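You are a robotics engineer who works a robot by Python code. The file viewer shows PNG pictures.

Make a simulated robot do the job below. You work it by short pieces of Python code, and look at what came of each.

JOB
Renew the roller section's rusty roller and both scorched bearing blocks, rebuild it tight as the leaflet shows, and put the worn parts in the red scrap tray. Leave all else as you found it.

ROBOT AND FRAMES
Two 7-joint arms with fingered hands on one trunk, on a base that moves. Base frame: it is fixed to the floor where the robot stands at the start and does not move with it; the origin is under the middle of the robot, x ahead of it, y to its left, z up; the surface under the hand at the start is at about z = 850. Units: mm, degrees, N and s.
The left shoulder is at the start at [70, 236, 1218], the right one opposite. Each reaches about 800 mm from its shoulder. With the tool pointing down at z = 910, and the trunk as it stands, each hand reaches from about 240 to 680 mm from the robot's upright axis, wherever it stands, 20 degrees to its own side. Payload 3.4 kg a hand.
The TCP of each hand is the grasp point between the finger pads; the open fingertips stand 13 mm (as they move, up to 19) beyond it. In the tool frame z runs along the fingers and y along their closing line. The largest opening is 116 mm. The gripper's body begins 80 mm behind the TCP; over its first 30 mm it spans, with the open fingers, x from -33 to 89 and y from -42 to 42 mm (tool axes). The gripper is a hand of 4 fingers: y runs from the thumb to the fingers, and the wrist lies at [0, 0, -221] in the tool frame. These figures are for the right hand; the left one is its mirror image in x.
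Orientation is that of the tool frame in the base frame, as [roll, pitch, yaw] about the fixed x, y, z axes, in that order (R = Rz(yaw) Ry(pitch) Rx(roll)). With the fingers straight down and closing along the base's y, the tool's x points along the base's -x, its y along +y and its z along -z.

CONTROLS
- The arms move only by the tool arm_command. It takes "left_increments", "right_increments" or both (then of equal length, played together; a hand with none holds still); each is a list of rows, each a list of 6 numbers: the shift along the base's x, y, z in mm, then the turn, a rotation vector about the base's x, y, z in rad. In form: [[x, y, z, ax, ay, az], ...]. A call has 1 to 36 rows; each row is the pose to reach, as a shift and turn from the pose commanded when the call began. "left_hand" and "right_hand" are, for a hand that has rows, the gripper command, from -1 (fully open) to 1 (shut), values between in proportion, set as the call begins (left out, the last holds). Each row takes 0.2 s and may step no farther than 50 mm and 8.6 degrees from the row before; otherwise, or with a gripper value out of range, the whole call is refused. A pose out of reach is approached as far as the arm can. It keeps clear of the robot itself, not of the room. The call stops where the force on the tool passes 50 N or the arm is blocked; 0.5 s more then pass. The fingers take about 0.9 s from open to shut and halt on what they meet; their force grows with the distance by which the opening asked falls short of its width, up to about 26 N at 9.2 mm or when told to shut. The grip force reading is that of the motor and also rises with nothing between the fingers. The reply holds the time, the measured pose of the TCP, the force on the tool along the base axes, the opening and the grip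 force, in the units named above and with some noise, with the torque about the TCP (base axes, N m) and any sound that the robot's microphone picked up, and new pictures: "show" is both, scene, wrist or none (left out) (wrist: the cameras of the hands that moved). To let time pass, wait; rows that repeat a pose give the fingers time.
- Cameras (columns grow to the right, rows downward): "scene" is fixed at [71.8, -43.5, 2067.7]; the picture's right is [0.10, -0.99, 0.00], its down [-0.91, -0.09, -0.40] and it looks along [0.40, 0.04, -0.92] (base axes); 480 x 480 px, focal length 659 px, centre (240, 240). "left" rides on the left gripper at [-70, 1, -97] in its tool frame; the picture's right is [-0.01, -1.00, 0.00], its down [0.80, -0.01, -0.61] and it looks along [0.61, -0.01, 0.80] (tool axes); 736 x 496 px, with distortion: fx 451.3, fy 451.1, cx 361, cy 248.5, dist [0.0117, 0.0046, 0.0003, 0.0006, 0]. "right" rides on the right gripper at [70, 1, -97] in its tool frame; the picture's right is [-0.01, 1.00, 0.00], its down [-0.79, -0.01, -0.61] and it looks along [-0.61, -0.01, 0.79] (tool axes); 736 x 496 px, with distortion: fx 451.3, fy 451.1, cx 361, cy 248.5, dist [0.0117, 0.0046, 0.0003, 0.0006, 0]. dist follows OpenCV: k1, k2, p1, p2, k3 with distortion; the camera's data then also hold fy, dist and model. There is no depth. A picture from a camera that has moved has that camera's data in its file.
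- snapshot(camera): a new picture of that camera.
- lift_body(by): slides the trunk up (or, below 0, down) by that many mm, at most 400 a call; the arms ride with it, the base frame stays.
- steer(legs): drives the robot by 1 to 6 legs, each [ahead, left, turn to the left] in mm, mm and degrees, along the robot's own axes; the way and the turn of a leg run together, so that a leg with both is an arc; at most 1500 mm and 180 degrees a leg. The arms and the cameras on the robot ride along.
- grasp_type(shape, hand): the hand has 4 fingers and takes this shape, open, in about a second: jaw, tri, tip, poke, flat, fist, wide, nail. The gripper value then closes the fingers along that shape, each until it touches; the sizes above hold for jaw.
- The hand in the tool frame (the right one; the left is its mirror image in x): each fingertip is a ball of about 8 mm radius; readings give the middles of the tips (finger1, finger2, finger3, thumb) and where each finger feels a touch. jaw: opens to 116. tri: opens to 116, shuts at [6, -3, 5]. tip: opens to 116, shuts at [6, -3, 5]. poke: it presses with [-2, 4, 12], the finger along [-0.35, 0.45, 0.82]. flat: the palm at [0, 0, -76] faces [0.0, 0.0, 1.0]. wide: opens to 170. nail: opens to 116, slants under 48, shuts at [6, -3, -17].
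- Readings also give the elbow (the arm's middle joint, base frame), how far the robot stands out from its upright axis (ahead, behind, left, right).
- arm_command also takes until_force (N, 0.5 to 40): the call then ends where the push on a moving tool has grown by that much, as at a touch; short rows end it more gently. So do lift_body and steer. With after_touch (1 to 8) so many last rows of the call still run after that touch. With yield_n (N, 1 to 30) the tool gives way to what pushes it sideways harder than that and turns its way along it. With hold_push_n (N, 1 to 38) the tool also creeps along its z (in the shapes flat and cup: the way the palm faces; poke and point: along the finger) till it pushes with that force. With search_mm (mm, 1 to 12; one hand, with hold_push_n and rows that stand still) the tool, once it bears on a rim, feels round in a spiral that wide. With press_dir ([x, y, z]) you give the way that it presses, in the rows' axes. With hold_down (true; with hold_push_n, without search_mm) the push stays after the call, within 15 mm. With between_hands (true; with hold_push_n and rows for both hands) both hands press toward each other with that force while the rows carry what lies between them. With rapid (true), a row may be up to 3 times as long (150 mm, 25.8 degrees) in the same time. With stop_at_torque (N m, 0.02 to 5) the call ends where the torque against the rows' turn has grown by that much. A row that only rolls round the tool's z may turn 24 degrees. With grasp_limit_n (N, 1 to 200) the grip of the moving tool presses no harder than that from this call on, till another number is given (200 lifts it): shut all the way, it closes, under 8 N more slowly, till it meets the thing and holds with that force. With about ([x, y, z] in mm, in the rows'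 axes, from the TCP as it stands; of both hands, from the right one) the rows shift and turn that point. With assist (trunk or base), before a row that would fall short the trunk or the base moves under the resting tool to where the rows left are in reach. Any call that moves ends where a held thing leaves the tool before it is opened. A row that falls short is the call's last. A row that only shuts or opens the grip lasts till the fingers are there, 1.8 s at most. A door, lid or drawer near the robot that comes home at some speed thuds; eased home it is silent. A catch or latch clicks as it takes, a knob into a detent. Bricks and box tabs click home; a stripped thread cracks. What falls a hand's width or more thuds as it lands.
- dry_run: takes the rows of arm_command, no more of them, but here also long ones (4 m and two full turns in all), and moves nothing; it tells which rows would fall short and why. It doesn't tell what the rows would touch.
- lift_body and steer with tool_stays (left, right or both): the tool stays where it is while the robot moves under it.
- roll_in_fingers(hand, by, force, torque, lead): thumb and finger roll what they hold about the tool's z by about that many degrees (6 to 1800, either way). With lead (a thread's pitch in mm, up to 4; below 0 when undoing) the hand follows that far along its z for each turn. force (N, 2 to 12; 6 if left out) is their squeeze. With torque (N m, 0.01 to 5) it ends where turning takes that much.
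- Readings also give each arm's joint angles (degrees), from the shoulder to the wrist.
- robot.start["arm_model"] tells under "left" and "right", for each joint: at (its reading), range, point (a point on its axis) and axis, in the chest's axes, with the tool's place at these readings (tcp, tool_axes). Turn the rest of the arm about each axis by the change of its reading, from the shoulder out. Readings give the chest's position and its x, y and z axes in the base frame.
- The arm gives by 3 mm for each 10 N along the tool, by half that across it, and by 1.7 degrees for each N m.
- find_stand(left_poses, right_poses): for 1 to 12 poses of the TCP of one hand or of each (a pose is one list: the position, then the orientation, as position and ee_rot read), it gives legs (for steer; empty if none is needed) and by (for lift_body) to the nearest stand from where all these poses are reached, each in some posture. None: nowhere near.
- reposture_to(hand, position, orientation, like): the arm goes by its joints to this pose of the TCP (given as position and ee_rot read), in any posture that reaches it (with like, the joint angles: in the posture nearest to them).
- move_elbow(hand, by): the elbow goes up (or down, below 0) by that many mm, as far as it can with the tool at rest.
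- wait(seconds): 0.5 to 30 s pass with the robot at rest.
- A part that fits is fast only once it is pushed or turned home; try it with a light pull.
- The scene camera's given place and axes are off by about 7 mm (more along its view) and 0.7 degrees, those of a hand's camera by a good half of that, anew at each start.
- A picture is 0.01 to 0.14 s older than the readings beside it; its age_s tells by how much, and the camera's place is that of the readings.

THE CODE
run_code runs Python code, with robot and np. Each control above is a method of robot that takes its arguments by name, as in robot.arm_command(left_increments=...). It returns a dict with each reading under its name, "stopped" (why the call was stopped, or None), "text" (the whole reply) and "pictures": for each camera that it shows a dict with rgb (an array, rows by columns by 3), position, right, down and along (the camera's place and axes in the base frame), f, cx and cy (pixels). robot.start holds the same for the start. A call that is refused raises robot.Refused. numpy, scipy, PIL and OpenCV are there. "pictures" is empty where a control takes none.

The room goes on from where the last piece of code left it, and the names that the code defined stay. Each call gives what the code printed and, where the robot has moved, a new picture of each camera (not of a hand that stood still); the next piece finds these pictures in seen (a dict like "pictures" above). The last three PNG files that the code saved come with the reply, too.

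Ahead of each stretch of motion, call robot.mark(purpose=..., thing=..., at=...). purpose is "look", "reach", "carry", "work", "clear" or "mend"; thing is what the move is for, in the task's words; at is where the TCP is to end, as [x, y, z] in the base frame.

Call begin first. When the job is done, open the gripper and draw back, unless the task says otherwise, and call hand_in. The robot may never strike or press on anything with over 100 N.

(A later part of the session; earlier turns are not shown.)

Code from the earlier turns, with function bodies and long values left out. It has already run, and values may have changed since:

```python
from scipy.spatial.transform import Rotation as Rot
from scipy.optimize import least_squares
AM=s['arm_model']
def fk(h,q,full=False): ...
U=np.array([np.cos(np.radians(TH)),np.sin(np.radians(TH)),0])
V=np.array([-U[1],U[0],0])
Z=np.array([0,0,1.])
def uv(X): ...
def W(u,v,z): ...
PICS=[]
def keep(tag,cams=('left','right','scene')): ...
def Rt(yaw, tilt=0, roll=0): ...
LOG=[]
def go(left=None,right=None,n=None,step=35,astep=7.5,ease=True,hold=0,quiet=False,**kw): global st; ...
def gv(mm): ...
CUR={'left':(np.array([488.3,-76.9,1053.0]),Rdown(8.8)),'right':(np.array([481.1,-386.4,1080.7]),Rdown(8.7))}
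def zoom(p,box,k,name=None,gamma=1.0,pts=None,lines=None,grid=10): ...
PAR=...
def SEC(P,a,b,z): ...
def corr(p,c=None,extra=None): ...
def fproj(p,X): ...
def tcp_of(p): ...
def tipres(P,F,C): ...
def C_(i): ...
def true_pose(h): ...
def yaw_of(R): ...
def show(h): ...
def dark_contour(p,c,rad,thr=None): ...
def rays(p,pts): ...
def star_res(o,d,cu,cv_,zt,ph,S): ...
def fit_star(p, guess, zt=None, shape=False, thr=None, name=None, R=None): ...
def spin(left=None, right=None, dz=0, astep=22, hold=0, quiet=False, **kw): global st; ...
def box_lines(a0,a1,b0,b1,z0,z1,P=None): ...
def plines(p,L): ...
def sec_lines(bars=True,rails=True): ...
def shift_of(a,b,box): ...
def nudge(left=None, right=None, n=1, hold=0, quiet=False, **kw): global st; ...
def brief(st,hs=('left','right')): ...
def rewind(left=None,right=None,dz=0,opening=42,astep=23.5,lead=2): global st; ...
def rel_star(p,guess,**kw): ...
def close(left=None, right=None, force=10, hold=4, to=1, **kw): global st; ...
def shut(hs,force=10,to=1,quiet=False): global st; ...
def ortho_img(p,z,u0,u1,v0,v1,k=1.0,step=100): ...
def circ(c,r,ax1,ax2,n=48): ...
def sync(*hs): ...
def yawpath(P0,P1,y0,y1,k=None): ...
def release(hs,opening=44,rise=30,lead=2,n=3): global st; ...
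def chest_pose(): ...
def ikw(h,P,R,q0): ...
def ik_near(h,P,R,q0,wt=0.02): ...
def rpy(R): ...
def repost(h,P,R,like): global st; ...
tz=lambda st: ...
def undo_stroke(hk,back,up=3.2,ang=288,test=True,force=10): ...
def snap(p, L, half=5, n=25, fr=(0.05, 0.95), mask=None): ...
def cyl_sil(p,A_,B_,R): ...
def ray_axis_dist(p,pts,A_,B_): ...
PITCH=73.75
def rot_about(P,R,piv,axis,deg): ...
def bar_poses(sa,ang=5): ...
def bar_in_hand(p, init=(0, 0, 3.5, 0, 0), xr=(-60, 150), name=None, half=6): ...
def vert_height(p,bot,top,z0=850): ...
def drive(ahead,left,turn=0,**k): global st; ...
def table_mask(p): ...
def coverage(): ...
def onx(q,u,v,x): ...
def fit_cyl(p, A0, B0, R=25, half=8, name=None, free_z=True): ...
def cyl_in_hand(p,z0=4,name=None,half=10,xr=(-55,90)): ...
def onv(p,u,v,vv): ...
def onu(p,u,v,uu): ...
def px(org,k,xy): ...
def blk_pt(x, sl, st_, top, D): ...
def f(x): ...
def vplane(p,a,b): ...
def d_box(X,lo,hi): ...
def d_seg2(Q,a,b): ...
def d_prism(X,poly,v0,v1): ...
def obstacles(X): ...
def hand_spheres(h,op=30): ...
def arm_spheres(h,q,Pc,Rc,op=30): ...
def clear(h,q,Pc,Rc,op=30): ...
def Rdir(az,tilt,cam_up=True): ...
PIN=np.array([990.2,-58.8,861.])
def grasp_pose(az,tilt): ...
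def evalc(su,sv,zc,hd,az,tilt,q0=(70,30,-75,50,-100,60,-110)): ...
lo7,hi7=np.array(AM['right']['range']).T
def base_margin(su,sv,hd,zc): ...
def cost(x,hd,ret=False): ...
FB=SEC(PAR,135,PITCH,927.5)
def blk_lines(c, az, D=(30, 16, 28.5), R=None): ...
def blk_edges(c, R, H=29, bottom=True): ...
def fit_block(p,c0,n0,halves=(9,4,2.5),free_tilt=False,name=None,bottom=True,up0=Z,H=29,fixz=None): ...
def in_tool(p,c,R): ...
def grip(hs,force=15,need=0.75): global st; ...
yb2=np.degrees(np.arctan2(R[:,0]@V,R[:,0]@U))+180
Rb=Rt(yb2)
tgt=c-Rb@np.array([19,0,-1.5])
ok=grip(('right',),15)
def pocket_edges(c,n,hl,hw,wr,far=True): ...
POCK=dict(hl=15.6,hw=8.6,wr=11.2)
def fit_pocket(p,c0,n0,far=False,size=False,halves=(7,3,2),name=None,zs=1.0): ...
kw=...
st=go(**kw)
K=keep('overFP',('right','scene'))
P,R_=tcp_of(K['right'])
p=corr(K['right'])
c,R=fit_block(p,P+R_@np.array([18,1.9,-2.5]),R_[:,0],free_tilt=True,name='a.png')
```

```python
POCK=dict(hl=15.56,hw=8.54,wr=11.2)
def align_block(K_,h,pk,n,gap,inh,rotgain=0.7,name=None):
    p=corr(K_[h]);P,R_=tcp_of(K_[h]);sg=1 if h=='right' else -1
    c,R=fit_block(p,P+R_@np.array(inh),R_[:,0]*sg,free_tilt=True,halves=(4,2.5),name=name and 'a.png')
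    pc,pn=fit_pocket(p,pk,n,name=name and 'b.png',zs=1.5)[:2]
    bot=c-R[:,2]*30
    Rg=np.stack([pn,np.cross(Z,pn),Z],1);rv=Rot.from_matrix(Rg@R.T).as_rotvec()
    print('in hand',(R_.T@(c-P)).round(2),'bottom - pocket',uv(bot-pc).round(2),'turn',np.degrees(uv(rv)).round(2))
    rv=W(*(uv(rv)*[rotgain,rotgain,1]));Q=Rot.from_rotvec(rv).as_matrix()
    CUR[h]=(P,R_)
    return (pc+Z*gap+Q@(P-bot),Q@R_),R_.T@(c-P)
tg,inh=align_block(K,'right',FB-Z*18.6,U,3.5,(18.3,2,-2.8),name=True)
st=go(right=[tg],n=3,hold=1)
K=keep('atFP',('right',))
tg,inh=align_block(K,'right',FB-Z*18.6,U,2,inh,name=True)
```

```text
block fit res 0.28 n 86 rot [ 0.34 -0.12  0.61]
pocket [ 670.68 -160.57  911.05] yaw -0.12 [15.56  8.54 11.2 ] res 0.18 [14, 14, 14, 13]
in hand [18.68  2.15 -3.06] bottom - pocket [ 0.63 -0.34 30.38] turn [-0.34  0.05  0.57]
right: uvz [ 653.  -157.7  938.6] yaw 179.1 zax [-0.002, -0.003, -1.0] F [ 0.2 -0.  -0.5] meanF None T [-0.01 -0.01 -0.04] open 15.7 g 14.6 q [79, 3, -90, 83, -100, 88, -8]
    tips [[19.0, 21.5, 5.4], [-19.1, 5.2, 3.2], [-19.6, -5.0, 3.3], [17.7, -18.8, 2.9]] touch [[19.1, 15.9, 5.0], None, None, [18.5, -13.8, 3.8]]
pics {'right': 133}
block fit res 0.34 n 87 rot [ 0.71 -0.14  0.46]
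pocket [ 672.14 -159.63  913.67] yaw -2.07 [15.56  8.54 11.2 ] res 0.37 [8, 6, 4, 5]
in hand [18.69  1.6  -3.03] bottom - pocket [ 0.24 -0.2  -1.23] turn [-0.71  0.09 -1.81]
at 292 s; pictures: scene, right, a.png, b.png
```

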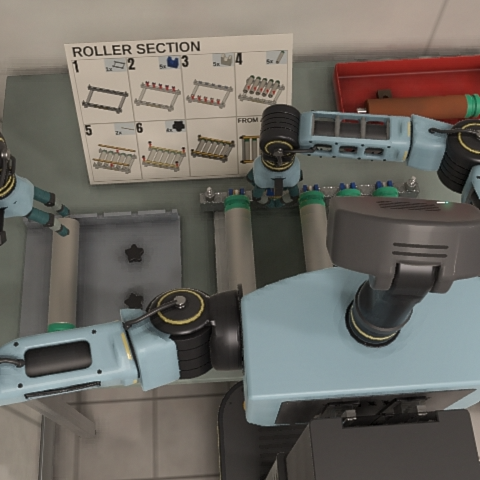

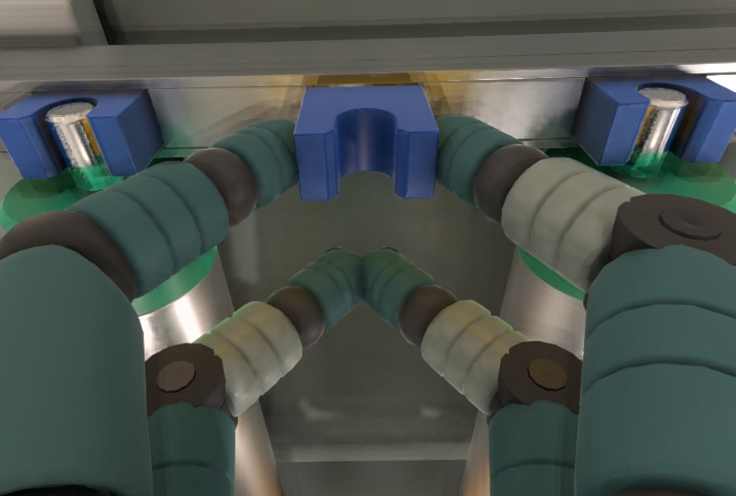

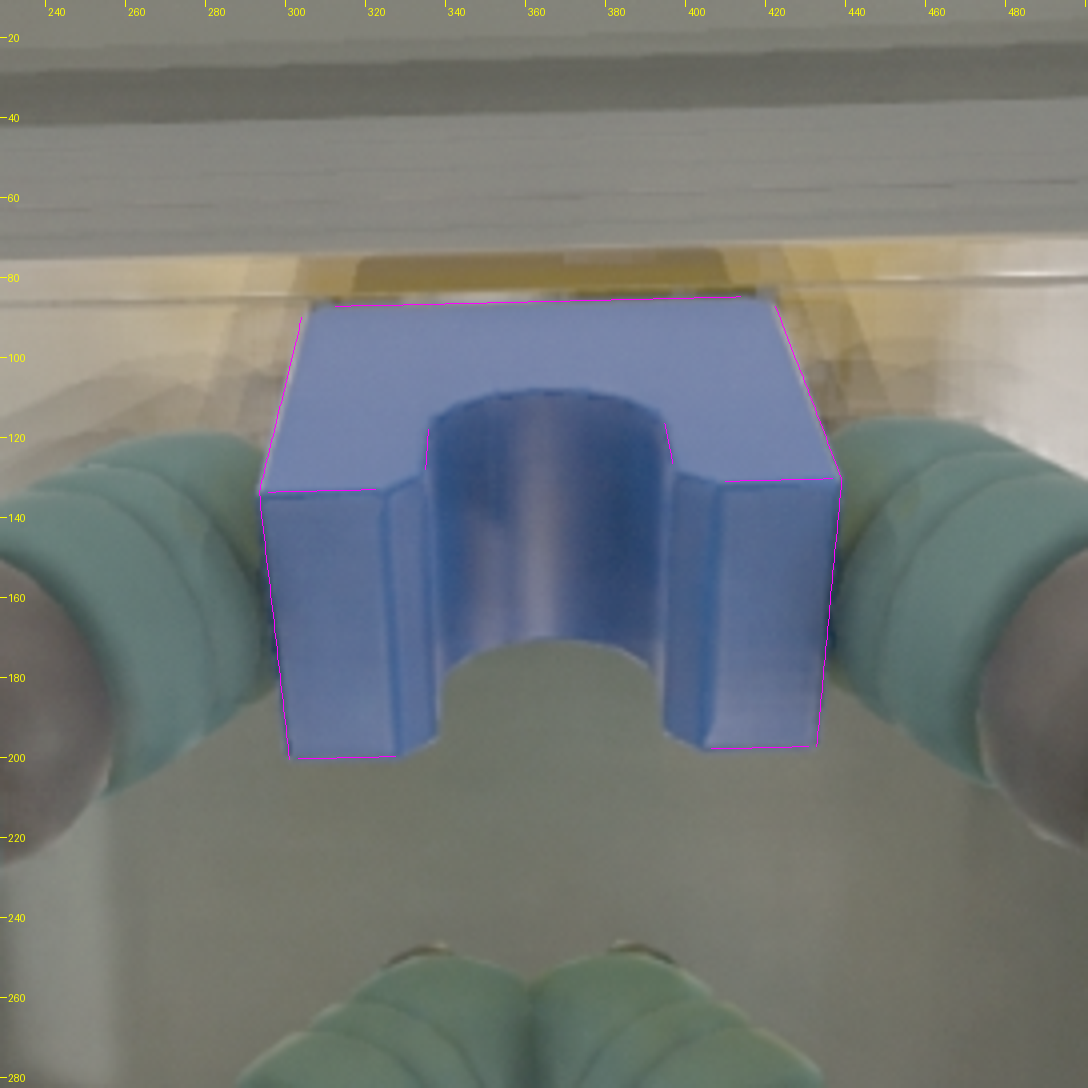

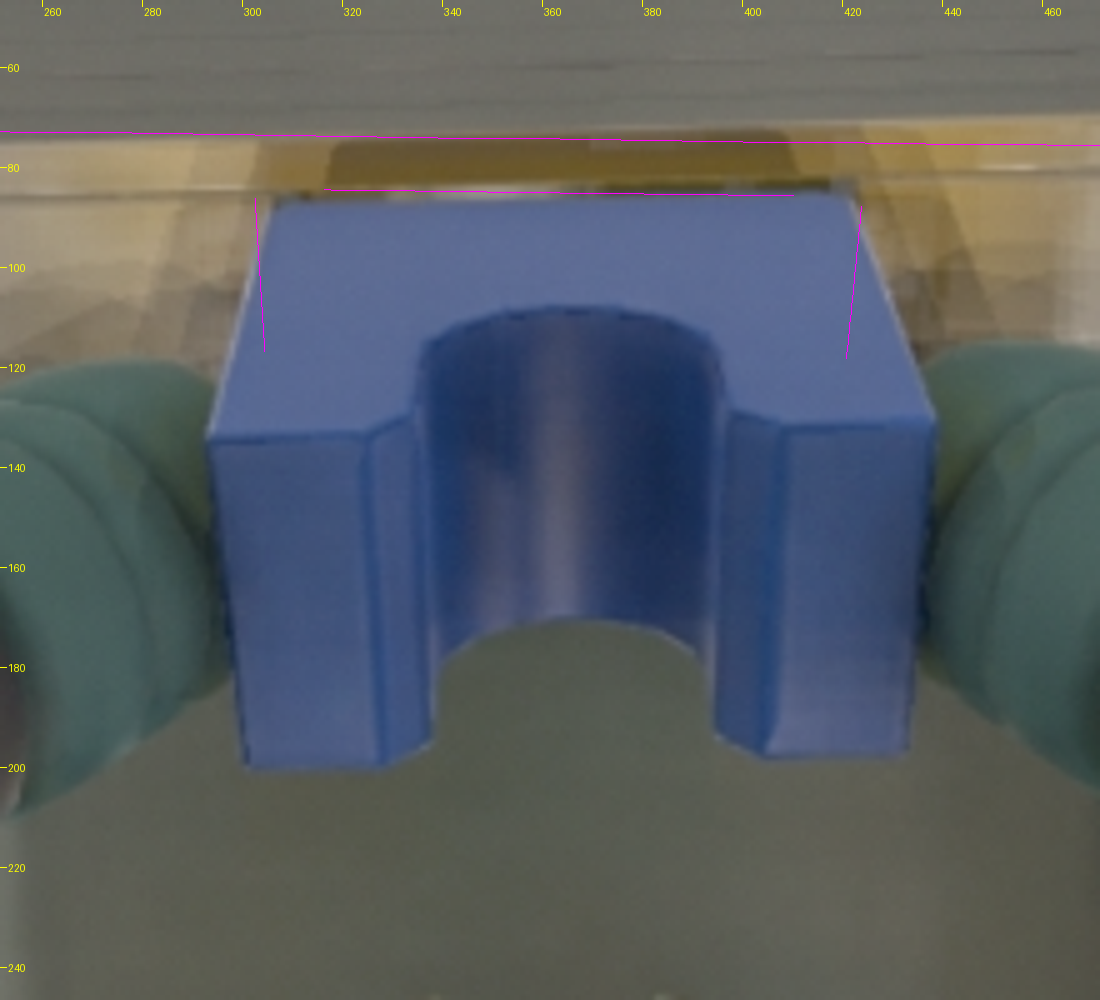

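```python
P0=true_pose('right')[0];z0=st['right_position'][2]
rows=[[float(a) for a in np.r_[W(-0.5,0.2,-d),0,0,0]] for d in (1,3,5,7,9,11,13,15,17,19)]
st=robot.arm_command(right_increments=rows,until_force=5);LOG.append(st);brief(st,['right'])
print('went down',z0-st['right_position'][2])
K=keep('inFP',('right',));P,R_=tcp_of(K['right']);p=corr(K['right'])
c,R=fit_block(p,P+R_@inh,R_[:,0],free_tilt=True,halves=(4,2.5),bottom=False,name='a.png');print(uv(c),R_.T@(c-P))
for b in (0,2):
    c2,R2=fit_block(p,SEC(PAR,135,b*PITCH,927.5)+(c-FB)*[1,1,0],U,halves=(6,3),bottom=False);print(uv(c2))
```

```text
STOPPED: stopped in row 7 (right hand): the force on the tool changed by as much as was asked; the commanded pose now lies on the row's line, as far along as the tool got
right: uvz [ 651.6 -158.5  931.6] yaw 179.1 zax [-0.005, -0.007, -1.0] F [-0.3 -2.4 -0.6] meanF None T [-0.07 -0.01  0.02] open 15.7 g 15.2 q [79, 3, -91, 83, -101, 88, -8]
    tips [[18.7, 21.9, 5.0], [-19.1, 5.2, 3.2], [-19.6, -5.0, 3.3], [18.6, -17.6, 3.3]] touch [[18.2, 16.4, 4.6], None, None, [17.7, -12.6, 3.9]]
   stopped in row 7 (right hand) : the force on the tool changed by as much as was asked; the commanded pose now lies on the row's line, as far along as the tool got
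went down 7.0
pics {'right': 134}
block fit res 0.24 n 82 rot [-1.14  3.1   1.27]
[ 671.12 -159.51  934.79] [18.81  2.03 -3.02]
block fit res 0.21 n 52 rot [-0.  -0.   0.9]
[ 669.37 -234.76  925.89]
block fit res 0.21 n 35 rot [ 0.   -0.    2.67]
[669.33 -85.03 924.6 ]
at 293 s; pictures: scene, right, a.png
```

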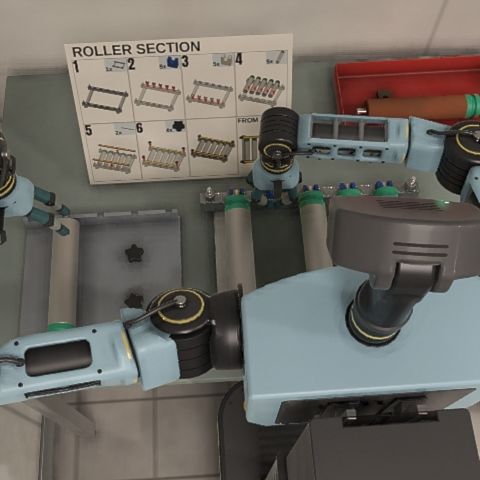

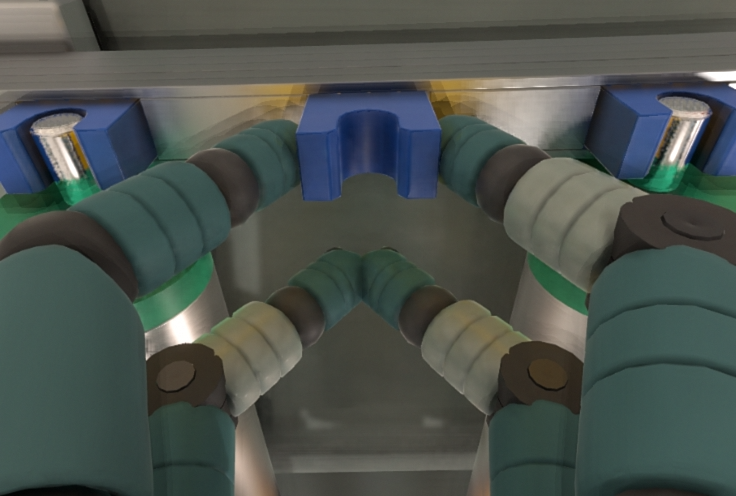

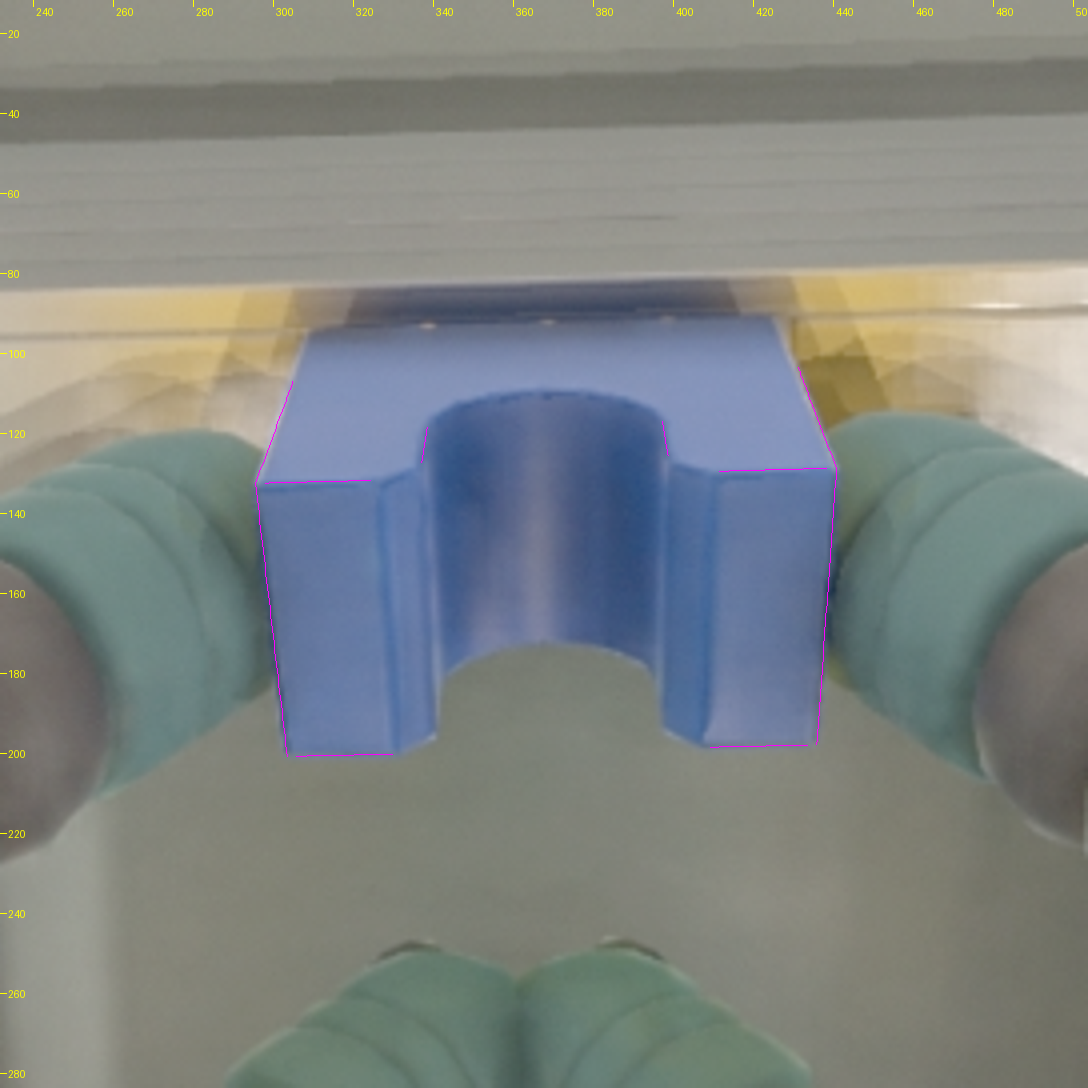

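```python
z0=st['right_position'][2]
rows=[[float(a) for a in np.r_[W(-1.5,-0.5,-d),0,0,0]] for d in (0,2,4,6,8,10,12,14)]
st=robot.arm_command(right_increments=rows,until_force=8);LOG.append(st);brief(st,['right'])
print('went down',z0-st['right_position'][2])
K=keep('inFP2',('right',));P,R_=tcp_of(K['right']);p=corr(K['right'])
c,R=fit_block(p,P+R_@inh,R_[:,0],free_tilt=True,halves=(4,2.5),bottom=False,name='a.png');print(uv(c),R_.T@(c-P))
for b in (0,2):
    c2,R2=fit_block(p,SEC(PAR,135,b*PITCH,926.5),U,halves=(6,3),bottom=False);print(uv(c2))
```

```text
STOPPED: stopped in row 8 (right hand): the force on the tool changed by as much as was asked; the commanded pose now lies on the row's line, as far along as the tool got
right: uvz [ 650.  -158.   921.9] yaw 179.1 zax [0.005, -0.005, -1.0] F [ 0.8 -1.4  1.3] meanF None T [-0.04 -0.01 -0.03] open 15.8 g 14.6 q [78, 3, -92, 83, -102, 86, -8]
    tips [[18.7, 21.9, 5.0], [-19.1, 5.2, 3.2], [-19.6, -5.0, 3.3], [18.6, -17.6, 3.3]] touch [[18.5, 17.3, 4.4], None, None, [18.1, -12.9, 3.7]]
   stopped in row 8 (right hand) : the force on the tool changed by as much as was asked; the commanded pose now lies on the row's line, as far along as the tool got
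went down 9.700000000000045
pics {'right': 135}
block fit res 0.28 n 83 rot [0.3  0.12 0.74]
[ 669.41 -159.42  925.88] [18.93  1.76 -3.82]
block fit res 0.20 n 41 rot [-0.   -0.   -1.18]
[ 668.75 -235.18  924.59]
block fit res 0.23 n 35 rot [-0.  0.  4.]
[671.6  -90.75 932.25]
at 296 s; pictures: scene, right, a.png
```

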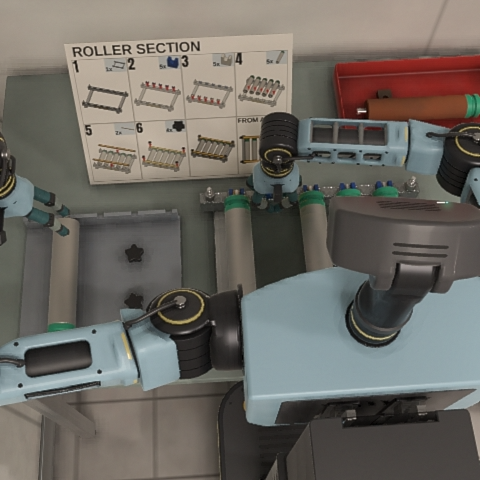

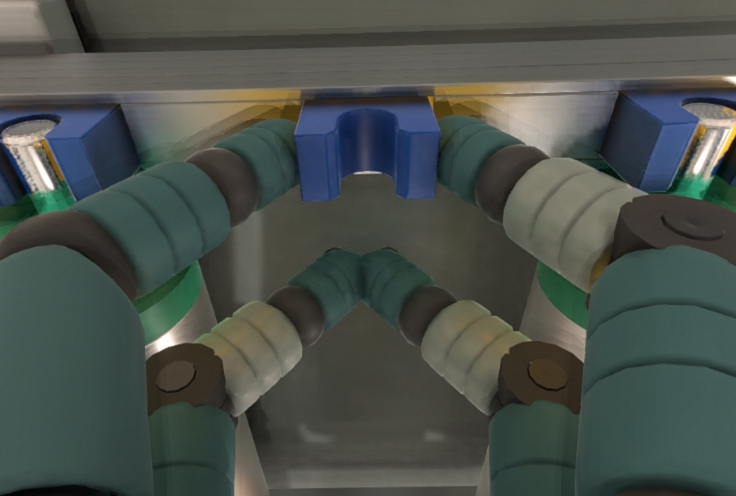

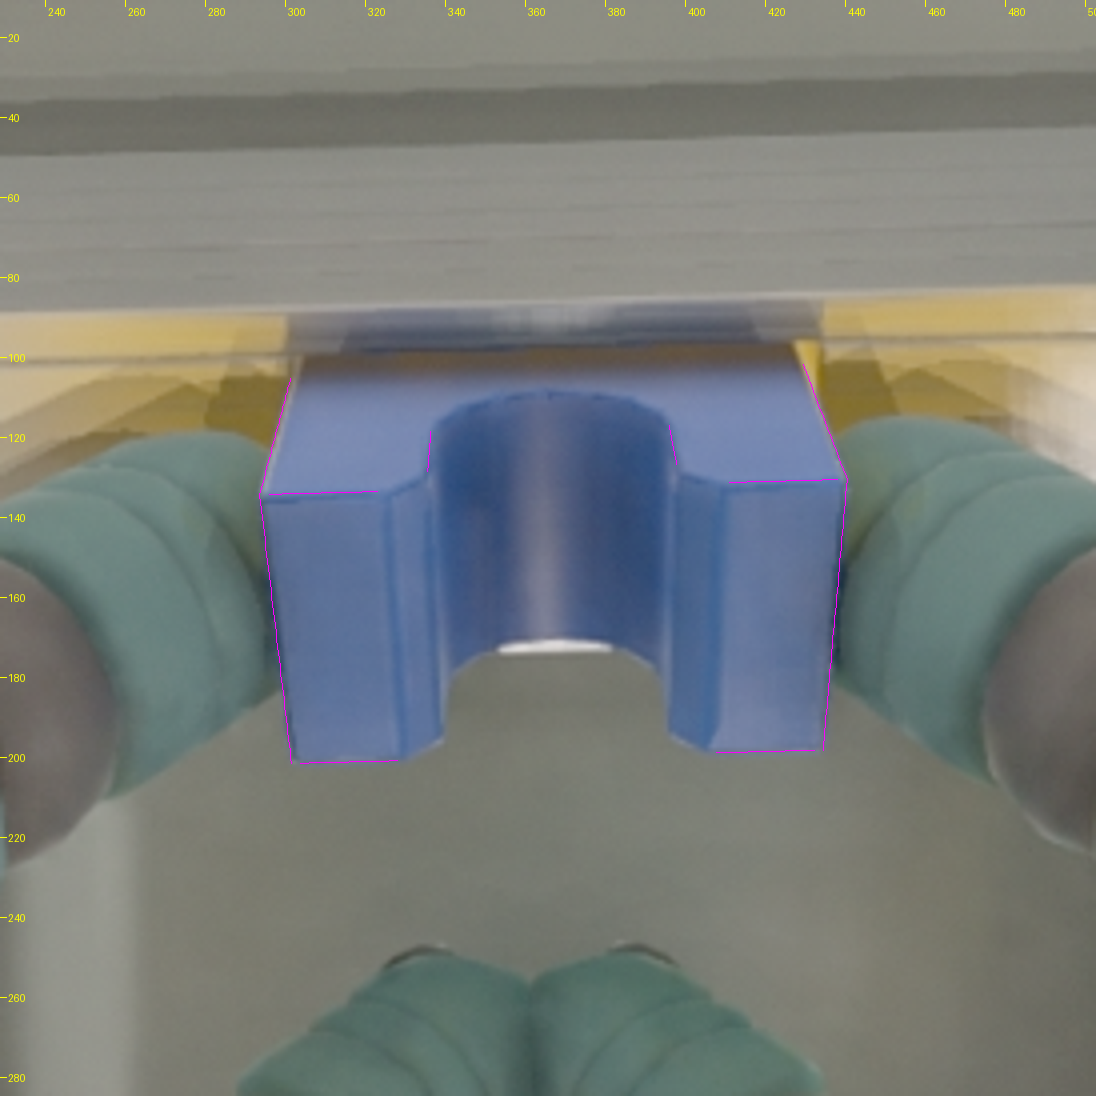

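```python
robot.mark(purpose='clear',thing='new blue bearing block',at=list(W(650,-160,975)))
st=shut(('right',),force=2,quiet=True)
sync('right')
st=release(('right',),opening=40,rise=48,n=3)
K=keep('relFP',('right','scene'));p=corr(K['right'])
for b in (0,1,2):
    c2,R2=fit_block(p,SEC(PAR,135,b*PITCH,927),U,halves=(7,3,2),bottom=False);print(uv(c2))
# clearance along the way in, for the planned stand
STAND=(295,-232,30);ZC=1255
Rc_=Rot.from_euler('z',STAND[2],degrees=True).as_matrix();Pc_=np.array([STAND[0],STAND[1],ZC])
def ik_uv(P,R,q0,Pc,Rc,wt=0.03):
    q0=np.array(q0,float)
    def f(q):
        p,r=fk('right',q);return np.r_[p-Rc.T@(P-Pc),Rot.from_matrix(r@(Rc.T@R).T).as_rotvec()*200,(q-q0)*wt]
    o=least_squares(f,np.clip(q0,lo7+1,hi7-1),bounds=(lo7,hi7),max_nfev=40);return o.x,np.linalg.norm(o.fun[:6])
G,RG=grasp_pose(74,54);print(G)
q=[60,33,-76,48,-55,31,-156]
for off in ((0,0,0),(-3,-15,22),(-6,-50,45),(-10,-100,70),(-15,-170,95),(-30,-260,110)):
    q,e=ik_uv(G+off,RG,q,Pc_,Rc_);print(off,q.round(),round(e,1),{k:round(float(v.min())) for k,v in clear('right',q,Pc_,Rc_,op=30).items()})
```

```text
right: uvz [ 649.3 -158.4  968. ] yaw 179.1 zax [0.003, -0.004, -1.0] F [-0.5  0.4 -0.4] meanF None T [-0.02 -0.02 -0.01] open 41.3 g 0.1 q [82, 4, -88, 85, -98, 91, -7]
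    tips [[18.6, 29.1, 4.1], [-18.4, 27.7, 4.2], [-19.4, -27.9, 4.6], [18.9, -27.8, 3.6]] touch None
pics {'right': 136, 'scene': 137}
block fit res 0.19 n 75 rot [-0.    0.   -0.17]
[ 669.17 -234.92  925.85]
block fit res 0.13 n 76 rot [ 0.   -0.   -0.12]
[ 669.31 -159.76  926.83]
block fit res 0.17 n 80 rot [-0.    0.   -0.09]
[669.48 -86.06 925.82]
[992.27 -51.56 879.02]
(0, 0, 0) [  58.   29.  -74.   40.  -53.   32. -162.] 0.0 {'card': 27, 'gusset': 9, 'wall': 8, 'tray': 90, 'section': 119, 'table': 20}
(-3, -15, 22) [  59.   36.  -77.   51.  -55.   30. -155.] 0.0 {'card': 30, 'gusset': 12, 'wall': 11, 'tray': 98, 'section': 133, 'table': 42}
(-6, -50, 45) [  60.   46.  -78.   62.  -56.   30. -151.] 0.0 {'card': 39, 'gusset': 18, 'wall': 14, 'tray': 104, 'section': 148, 'table': 65}
(-10, -100, 70) [  59.   56.  -77.   72.  -55.   32. -150.] 0.0 {'card': 57, 'gusset': 48, 'wall': 18, 'tray': 101, 'section': 171, 'table': 90}
(-15, -170, 95) [  57.   69.  -73.   79.  -49.   36. -156.] 0.0 {'card': 65, 'gusset': 101, 'wall': 23, 'tray': 77, 'section': 198, 'table': 115}
(-30, -260, 110) [  52.   82.  -72.   83.  -35.   41. -169.] 0.0 {'card': 111, 'gusset': 175, 'wall': 38, 'tray': 58, 'section': 214, 'table': 130}
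at 299 s; pictures: scene, right
```

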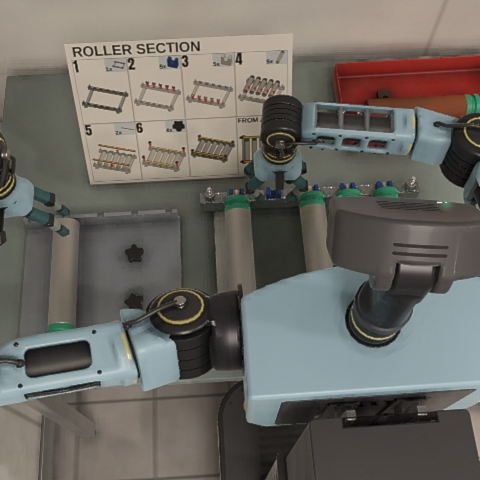

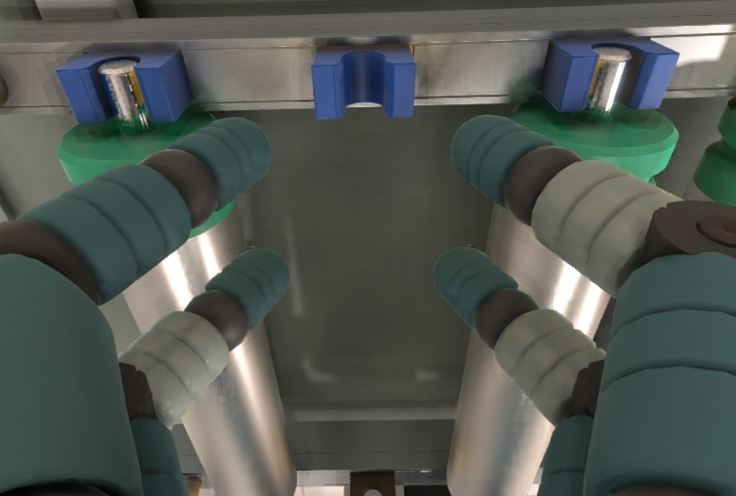

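```python
K=keep('resume')
from PIL import Image
Image.fromarray(K['scene']['rgb']).resize((960,960),Image.LANCZOS).save('scene.png')
Image.fromarray(K['right']['rgb']).save('r.png')
Image.fromarray(K['left']['rgb']).save('l.png')
print(st['text'])
```

```text
pics {'left': 138, 'right': 139, 'scene': 140}
time_s: 298.9
left_position: [506.5, 356.6, 1074.4]
left_ee_rot: [-179.9, -0.1, 8.5]
left_wrist_force: [-0.2, -0.7, -0.4]
left_torque: [-0.01, -0.01, 0.02]
left_opening: 115.8
left_grasp_force: 0.0
left_shape: tip
left_fingertips: [[-19.7, 66.3, 4.4], [18.6, 64.9, 5.2], [19.8, -65.6, 4.7], [-17.9, -66.7, 5.1]]
left_joint angles: [62.7, 109.4, -56.8, 111.0, -79.5, 93.3, 94.2]
left_elbow: [201.4, 300.8, 1272.8]
right_position: [665.6, -60.7, 968.0]
right_ee_rot: [179.8, -0.2, 7.6]
right_wrist_force: [-0.6, 0.3, -0.4]
right_torque: [-0.02, -0.02, -0.01]
right_opening: 41.3
right_grasp_force: 0.1
right_shape: tip
right_fingertips: [[18.6, 29.1, 4.1], [-18.4, 27.7, 4.2], [-19.4, -27.9, 4.6], [18.9, -27.8, 3.6]]
right_joint angles: [82.0, 3.5, -88.0, 85.3, -98.3, 90.9, -7.3]
right_elbow: [634.5, -369.3, 1190.2]
right joints allow a turn about the tool's z of: [180.0, -160.0]
trunk travel left (down, up): [-735.0, 205.0]
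robot x, y, heading: [264.3, -195.7, 9.1]
stands out: [513.0, 263.0, 586.0, 293.0]
chest position: [266.6, -194.4, 1226.5]
chest axes: [[0.9883, 0.1523, -0.002], [-0.1523, 0.9883, -0.0019], [0.0017, 0.0022, 1.0]]
at 299 s; pictures: scene.png, r.png, l.png
```

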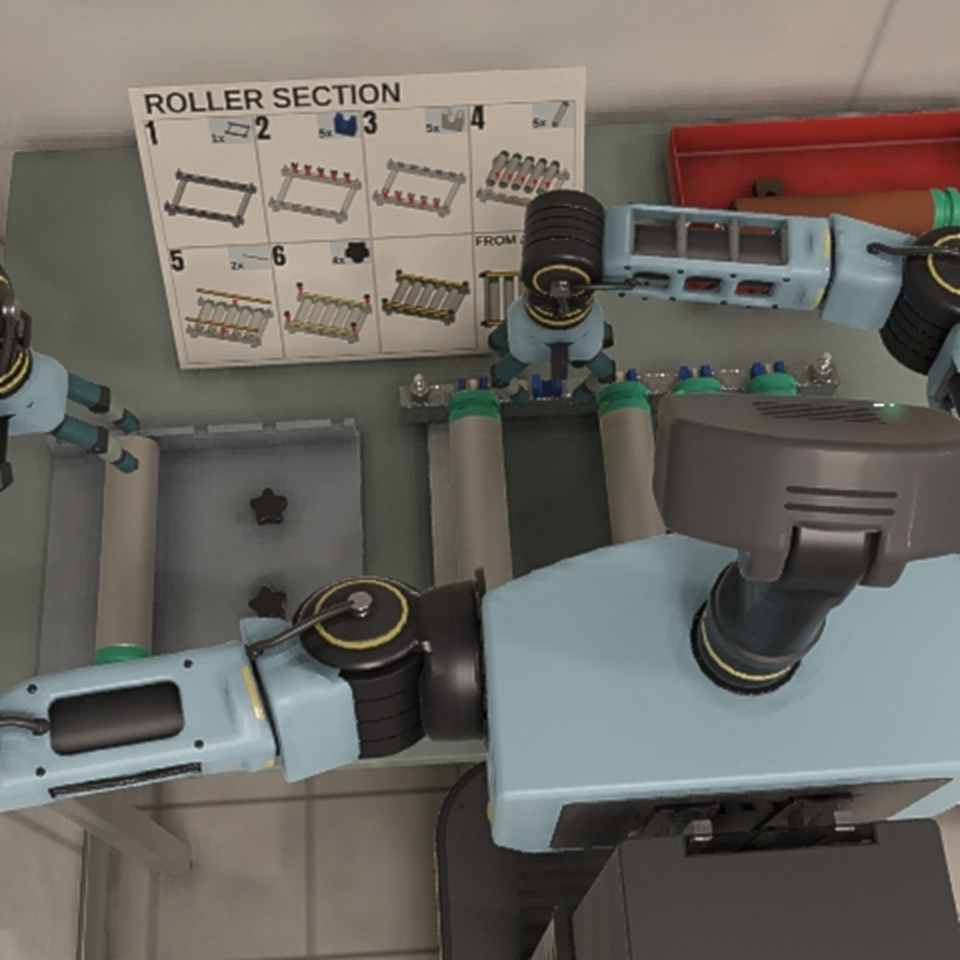

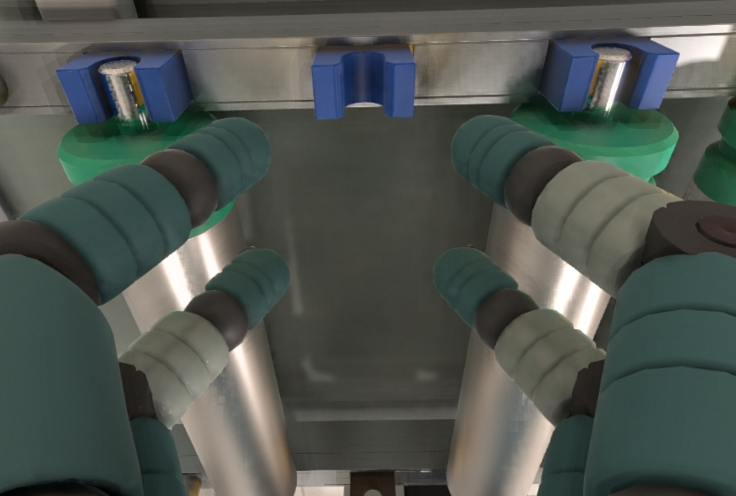

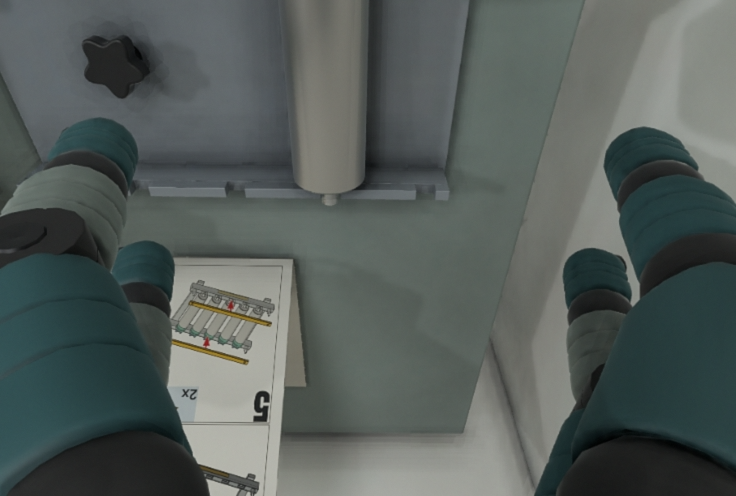

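```python
WB=W(990.2,-58.8,865)
for i,p in enumerate(PICS):
    try:
        q=corr(p) if p['cam']!='scene' else p
        X=WB-q['position']
        if X@q['along']>30:
            a=fproj(q,WB)[0]
            if 0<a[0]<p['rgb'].shape[1] and 0<a[1]<p['rgb'].shape[0] and p['cam']!='scene': print(i,p['cam'],p['tag'],a.round(),uv(q['position']).round())
    except Exception as e: print(i,e)
print(PIN)
```

```text
4 right stand1 [650. 477.] [ 356. -455. 1172.]
66 left offF [ 63. 366.] [ 619.  -83. 1090.]
102 left hoverRust [103. 453.] [ 401.  275. 1173.]
106 left upRust [103. 454.] [ 401.  274. 1173.]
109 left overTray [ 82. 417.] [ 483.  273. 1174.]
113 right lookW [300. 272.] [ 834. -460. 1084.]
138 left resume [ 81. 417.] [ 484.  274. 1173.]
[990.2 -58.8 861. ]
at 299 s; pictures: none, as the robot has not moved
```

```python
Image.fromarray(PICS[113]['rgb']).resize((1472,992),Image.BICUBIC).save('a.png')
zoom(PICS[113],(240,220,360,320),8,'b.png',gamma=.7)
zoom(PICS[4],(560,400,736,496),6,'c.png',gamma=.7)
print(AM['right']['range'])
```

```text
[[-66.0, 170.0], [-23.0, 147.0], [-147.0, 147.0], [2.0, 144.0], [-164.0, 164.0], [-115.0, 115.0], [-172.0, 172.0]]
at 299 s; pictures: a.png, b.png, c.png
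```

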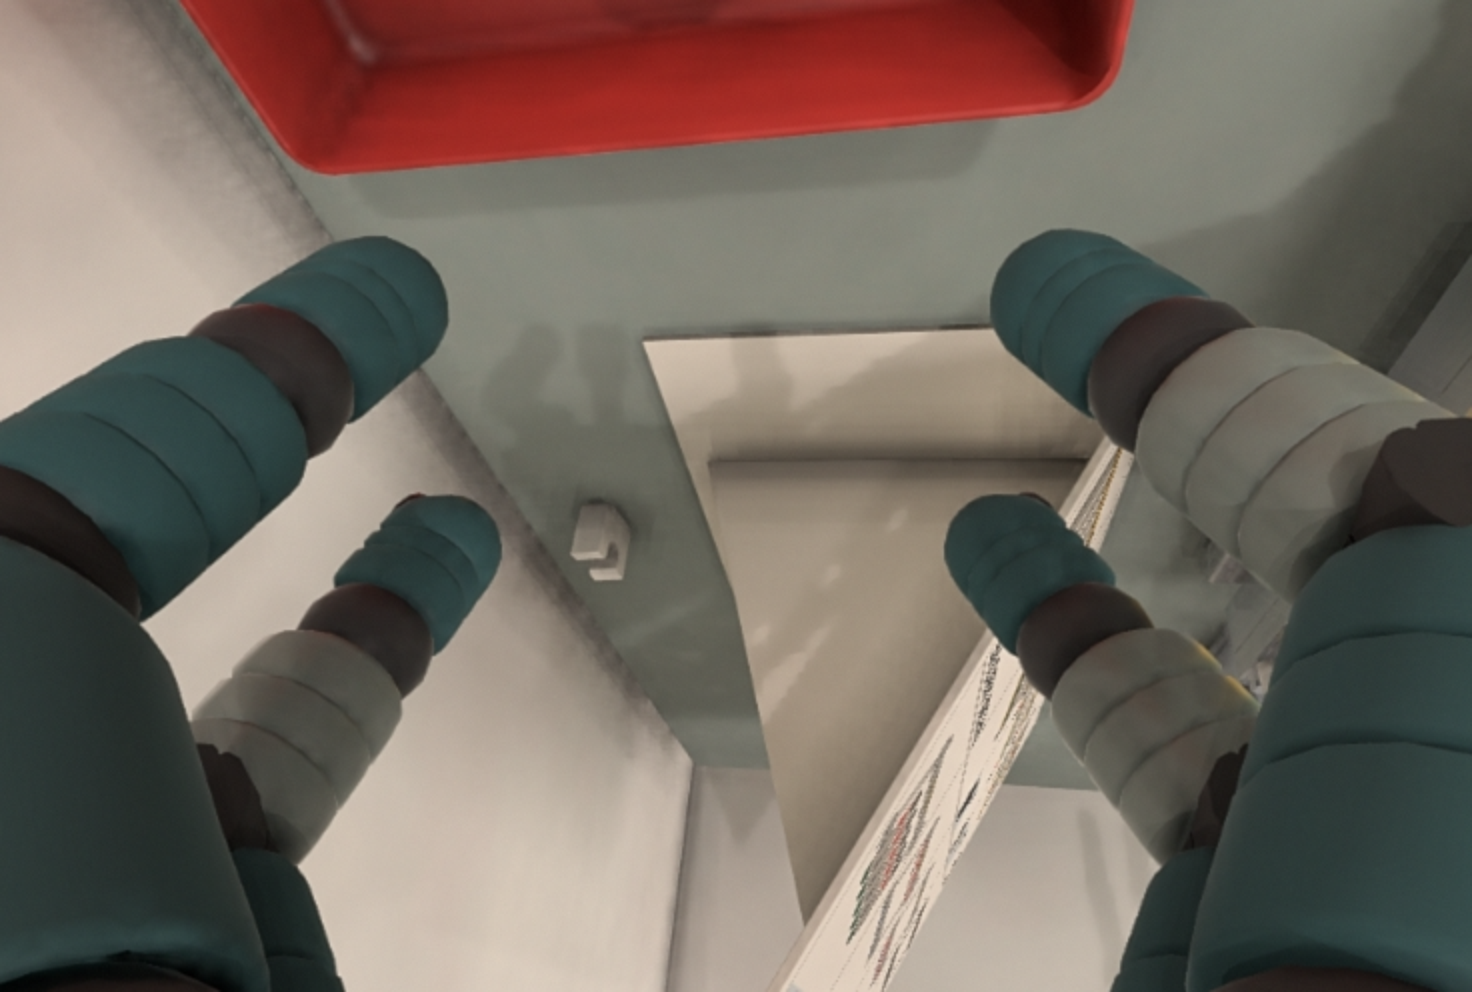

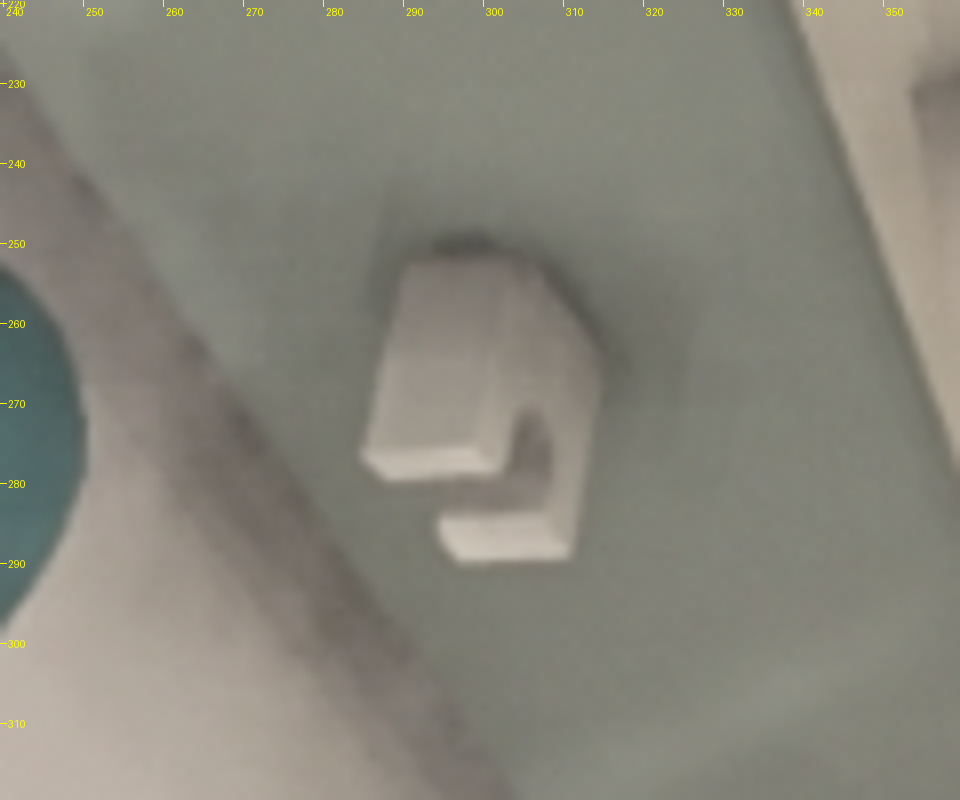

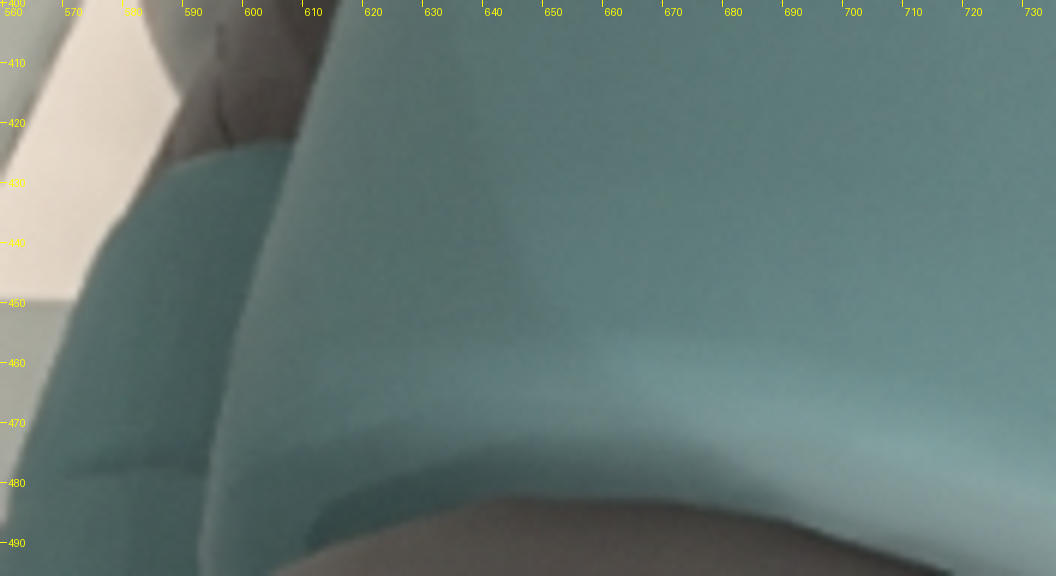

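```python
Muv=np.stack([U,V,Z],1)   # table -> base
def toB(P,R): return Muv@P,Muv@R
def toT(P,R): return Muv.T@P,Muv.T@R
def Rz(d): return Rot.from_rotvec([0,0,np.radians(d)]).as_matrix()
def simpath(way,q0,Pc,Rc,n=4,verbose=True,op=30):
    q=np.array(q0,float);out=[]
    for i in range(len(way)-1):
        (P0,R0),(P1,R1)=way[i],way[i+1]
        rv=Rot.from_matrix(R1@R0.T).as_rotvec()
        m=max(n,int(np.degrees(np.linalg.norm(rv))/10))
        for k in range(1,m+1):
            f=k/m;P=P0+(P1-P0)*f;R=Rot.from_rotvec(rv*f).as_matrix()@R0
            q,e=ik_uv(P,R,q,Pc,Rc);c=clear('right',q,Pc,Rc,op)
            out.append((q,e,c))
            if verbose and (k==m or k==m//2): print(P.round(),'err %.1f'%e,q.round().astype(int).tolist(),{a:int(b.min()) for a,b in c.items()})
    return out
Pc0,Rc0=toT(*chest_pose());print(Pc0,Rc0.round(3))
G,RG=grasp_pose(74,54);print(G,RG.round(3))
P0,R0=toT(*CUR['right'])
A=(np.array([790,-420,1010.]),toT(*(np.zeros(3),Rt(215)))[1])
o=simpath([(P0,R0),(P0+[10,-20,35],R0),A],st['right_joint angles'],Pc0,Rc0)
q=o[-1][0]
for f in np.linspace(0,1,5)[1:]:
    Pc=Pc0+(np.array([297,-232,1255.])-Pc0)*f;Rc=Rz(30*f)
    q,e=ik_uv(*A,q,Pc,Rc);print('drive',f,q.round(),round(e,1))
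offs=[(-30,-260,110),(-15,-170,95),(-10,-100,70),(-6,-50,45),(-3,-15,22),(0,0,0)]
o=simpath([A]+[(G+np.array(a,float),RG) for a in offs],q,Pc,Rc)
print(robot.start['stands out'],robot.start['chest position'])
```

```text
[ 234.89 -231.82 1226.53] [[ 1.   -0.01  0.  ]
 [ 0.01  1.    0.  ]
 [-0.   -0.    1.  ]]
[992.27 -51.56 879.02] [[ 0.16  0.96  0.22]
 [ 0.56 -0.28  0.78]
 [ 0.81  0.   -0.59]]
[ 655. -168.  987.] err 0.0 [84, 5, -86, 86, -97, 93, -9] {'card': 111, 'gusset': 122, 'wall': 303, 'tray': 185, 'section': 26, 'table': 149}
[ 660. -178. 1005.] err 0.0 [85, 7, -85, 87, -95, 94, -9] {'card': 115, 'gusset': 129, 'wall': 298, 'tray': 183, 'section': 44, 'table': 166}
[ 725. -299. 1007.] err 0.0 [86, 25, -84, 88, -94, 94, -44] {'card': 89, 'gusset': 159, 'wall': 236, 'tray': 99, 'section': 48, 'table': 169}
[ 790. -420. 1010.] err 0.0 [86, 35, -84, 76, -94, 93, -84] {'card': 154, 'gusset': 243, 'wall': 181, 'tray': 92, 'section': 87, 'table': 171}
drive 0.25 [ 85.  51. -83.  92. -93.  93. -77.] 0.0
drive 0.5 [ 83.  67. -83. 105. -93.  91. -73.] 0.0
drive 0.75 [ 81.  84. -84. 116. -92.  88. -71.] 0.0
drive 1.0 [ 80. 100. -86. 125. -92.  85. -70.] 0.0
[ 876. -366. 1000.] err 0.0 [81, 99, -93, 113, -83, 53, -103] {'card': 123, 'gusset': 210, 'wall': 123, 'tray': 71, 'section': 145, 'table': 149}
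[ 962. -312.  989.] err 0.0 [72, 83, -95, 84, -30, 39, -172] {'card': 111, 'gusset': 174, 'wall': 38, 'tray': 58, 'section': 214, 'table': 130}
[ 970. -267.  982.] err 0.0 [73, 77, -95, 83, -33, 35, -167] {'card': 80, 'gusset': 135, 'wall': 30, 'tray': 63, 'section': 218, 'table': 122}
[ 977. -222.  974.] err 0.0 [74, 69, -97, 80, -35, 32, -163] {'card': 65, 'gusset': 101, 'wall': 23, 'tray': 76, 'section': 213, 'table': 115}
[ 980. -187.  962.] err 0.0 [74, 64, -98, 77, -36, 29, -161] {'card': 56, 'gusset': 75, 'wall': 20, 'tray': 88, 'section': 207, 'table': 102}
[ 982. -152.  949.] err 0.0 [73, 57, -98, 73, -36, 27, -160] {'card': 57, 'gusset': 47, 'wall': 18, 'tray': 100, 'section': 200, 'table': 90}
[ 984. -127.  937.] err 0.0 [72, 52, -98, 68, -36, 25, -160] {'card': 52, 'gusset': 33, 'wall': 16, 'tray': 102, 'section': 188, 'table': 77}
[ 986. -102.  924.] err 0.0 [71, 46, -97, 63, -35, 25, -161] {'card': 39, 'gusset': 17, 'wall': 14, 'tray': 104, 'section': 177, 'table': 65}
[988. -84. 913.] err 0.0 [69, 42, -96, 58, -35, 25, -162] {'card': 32, 'gusset': 14, 'wall': 12, 'tray': 99, 'section': 168, 'table': 53}
[989. -67. 901.] err 0.0 [67, 37, -95, 52, -34, 26, -164] {'card': 30, 'gusset': 12, 'wall': 11, 'tray': 98, 'section': 158, 'table': 42}
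[991. -59. 890.] err 0.0 [66, 34, -93, 47, -33, 27, -166] {'card': 30, 'gusset': 10, 'wall': 9, 'tray': 93, 'section': 148, 'table': 31}
[992. -52. 879.] err 0.0 [64, 30, -92, 42, -32, 28, -169] {'card': 26, 'gusset': 8, 'wall': 8, 'tray': 89, 'section': 139, 'table': 20}
[498.0, 263.0, 435.0, 506.0] [3.1, -0.4, 1217.7]
at 299 s; pictures: none, as the robot has not moved
```

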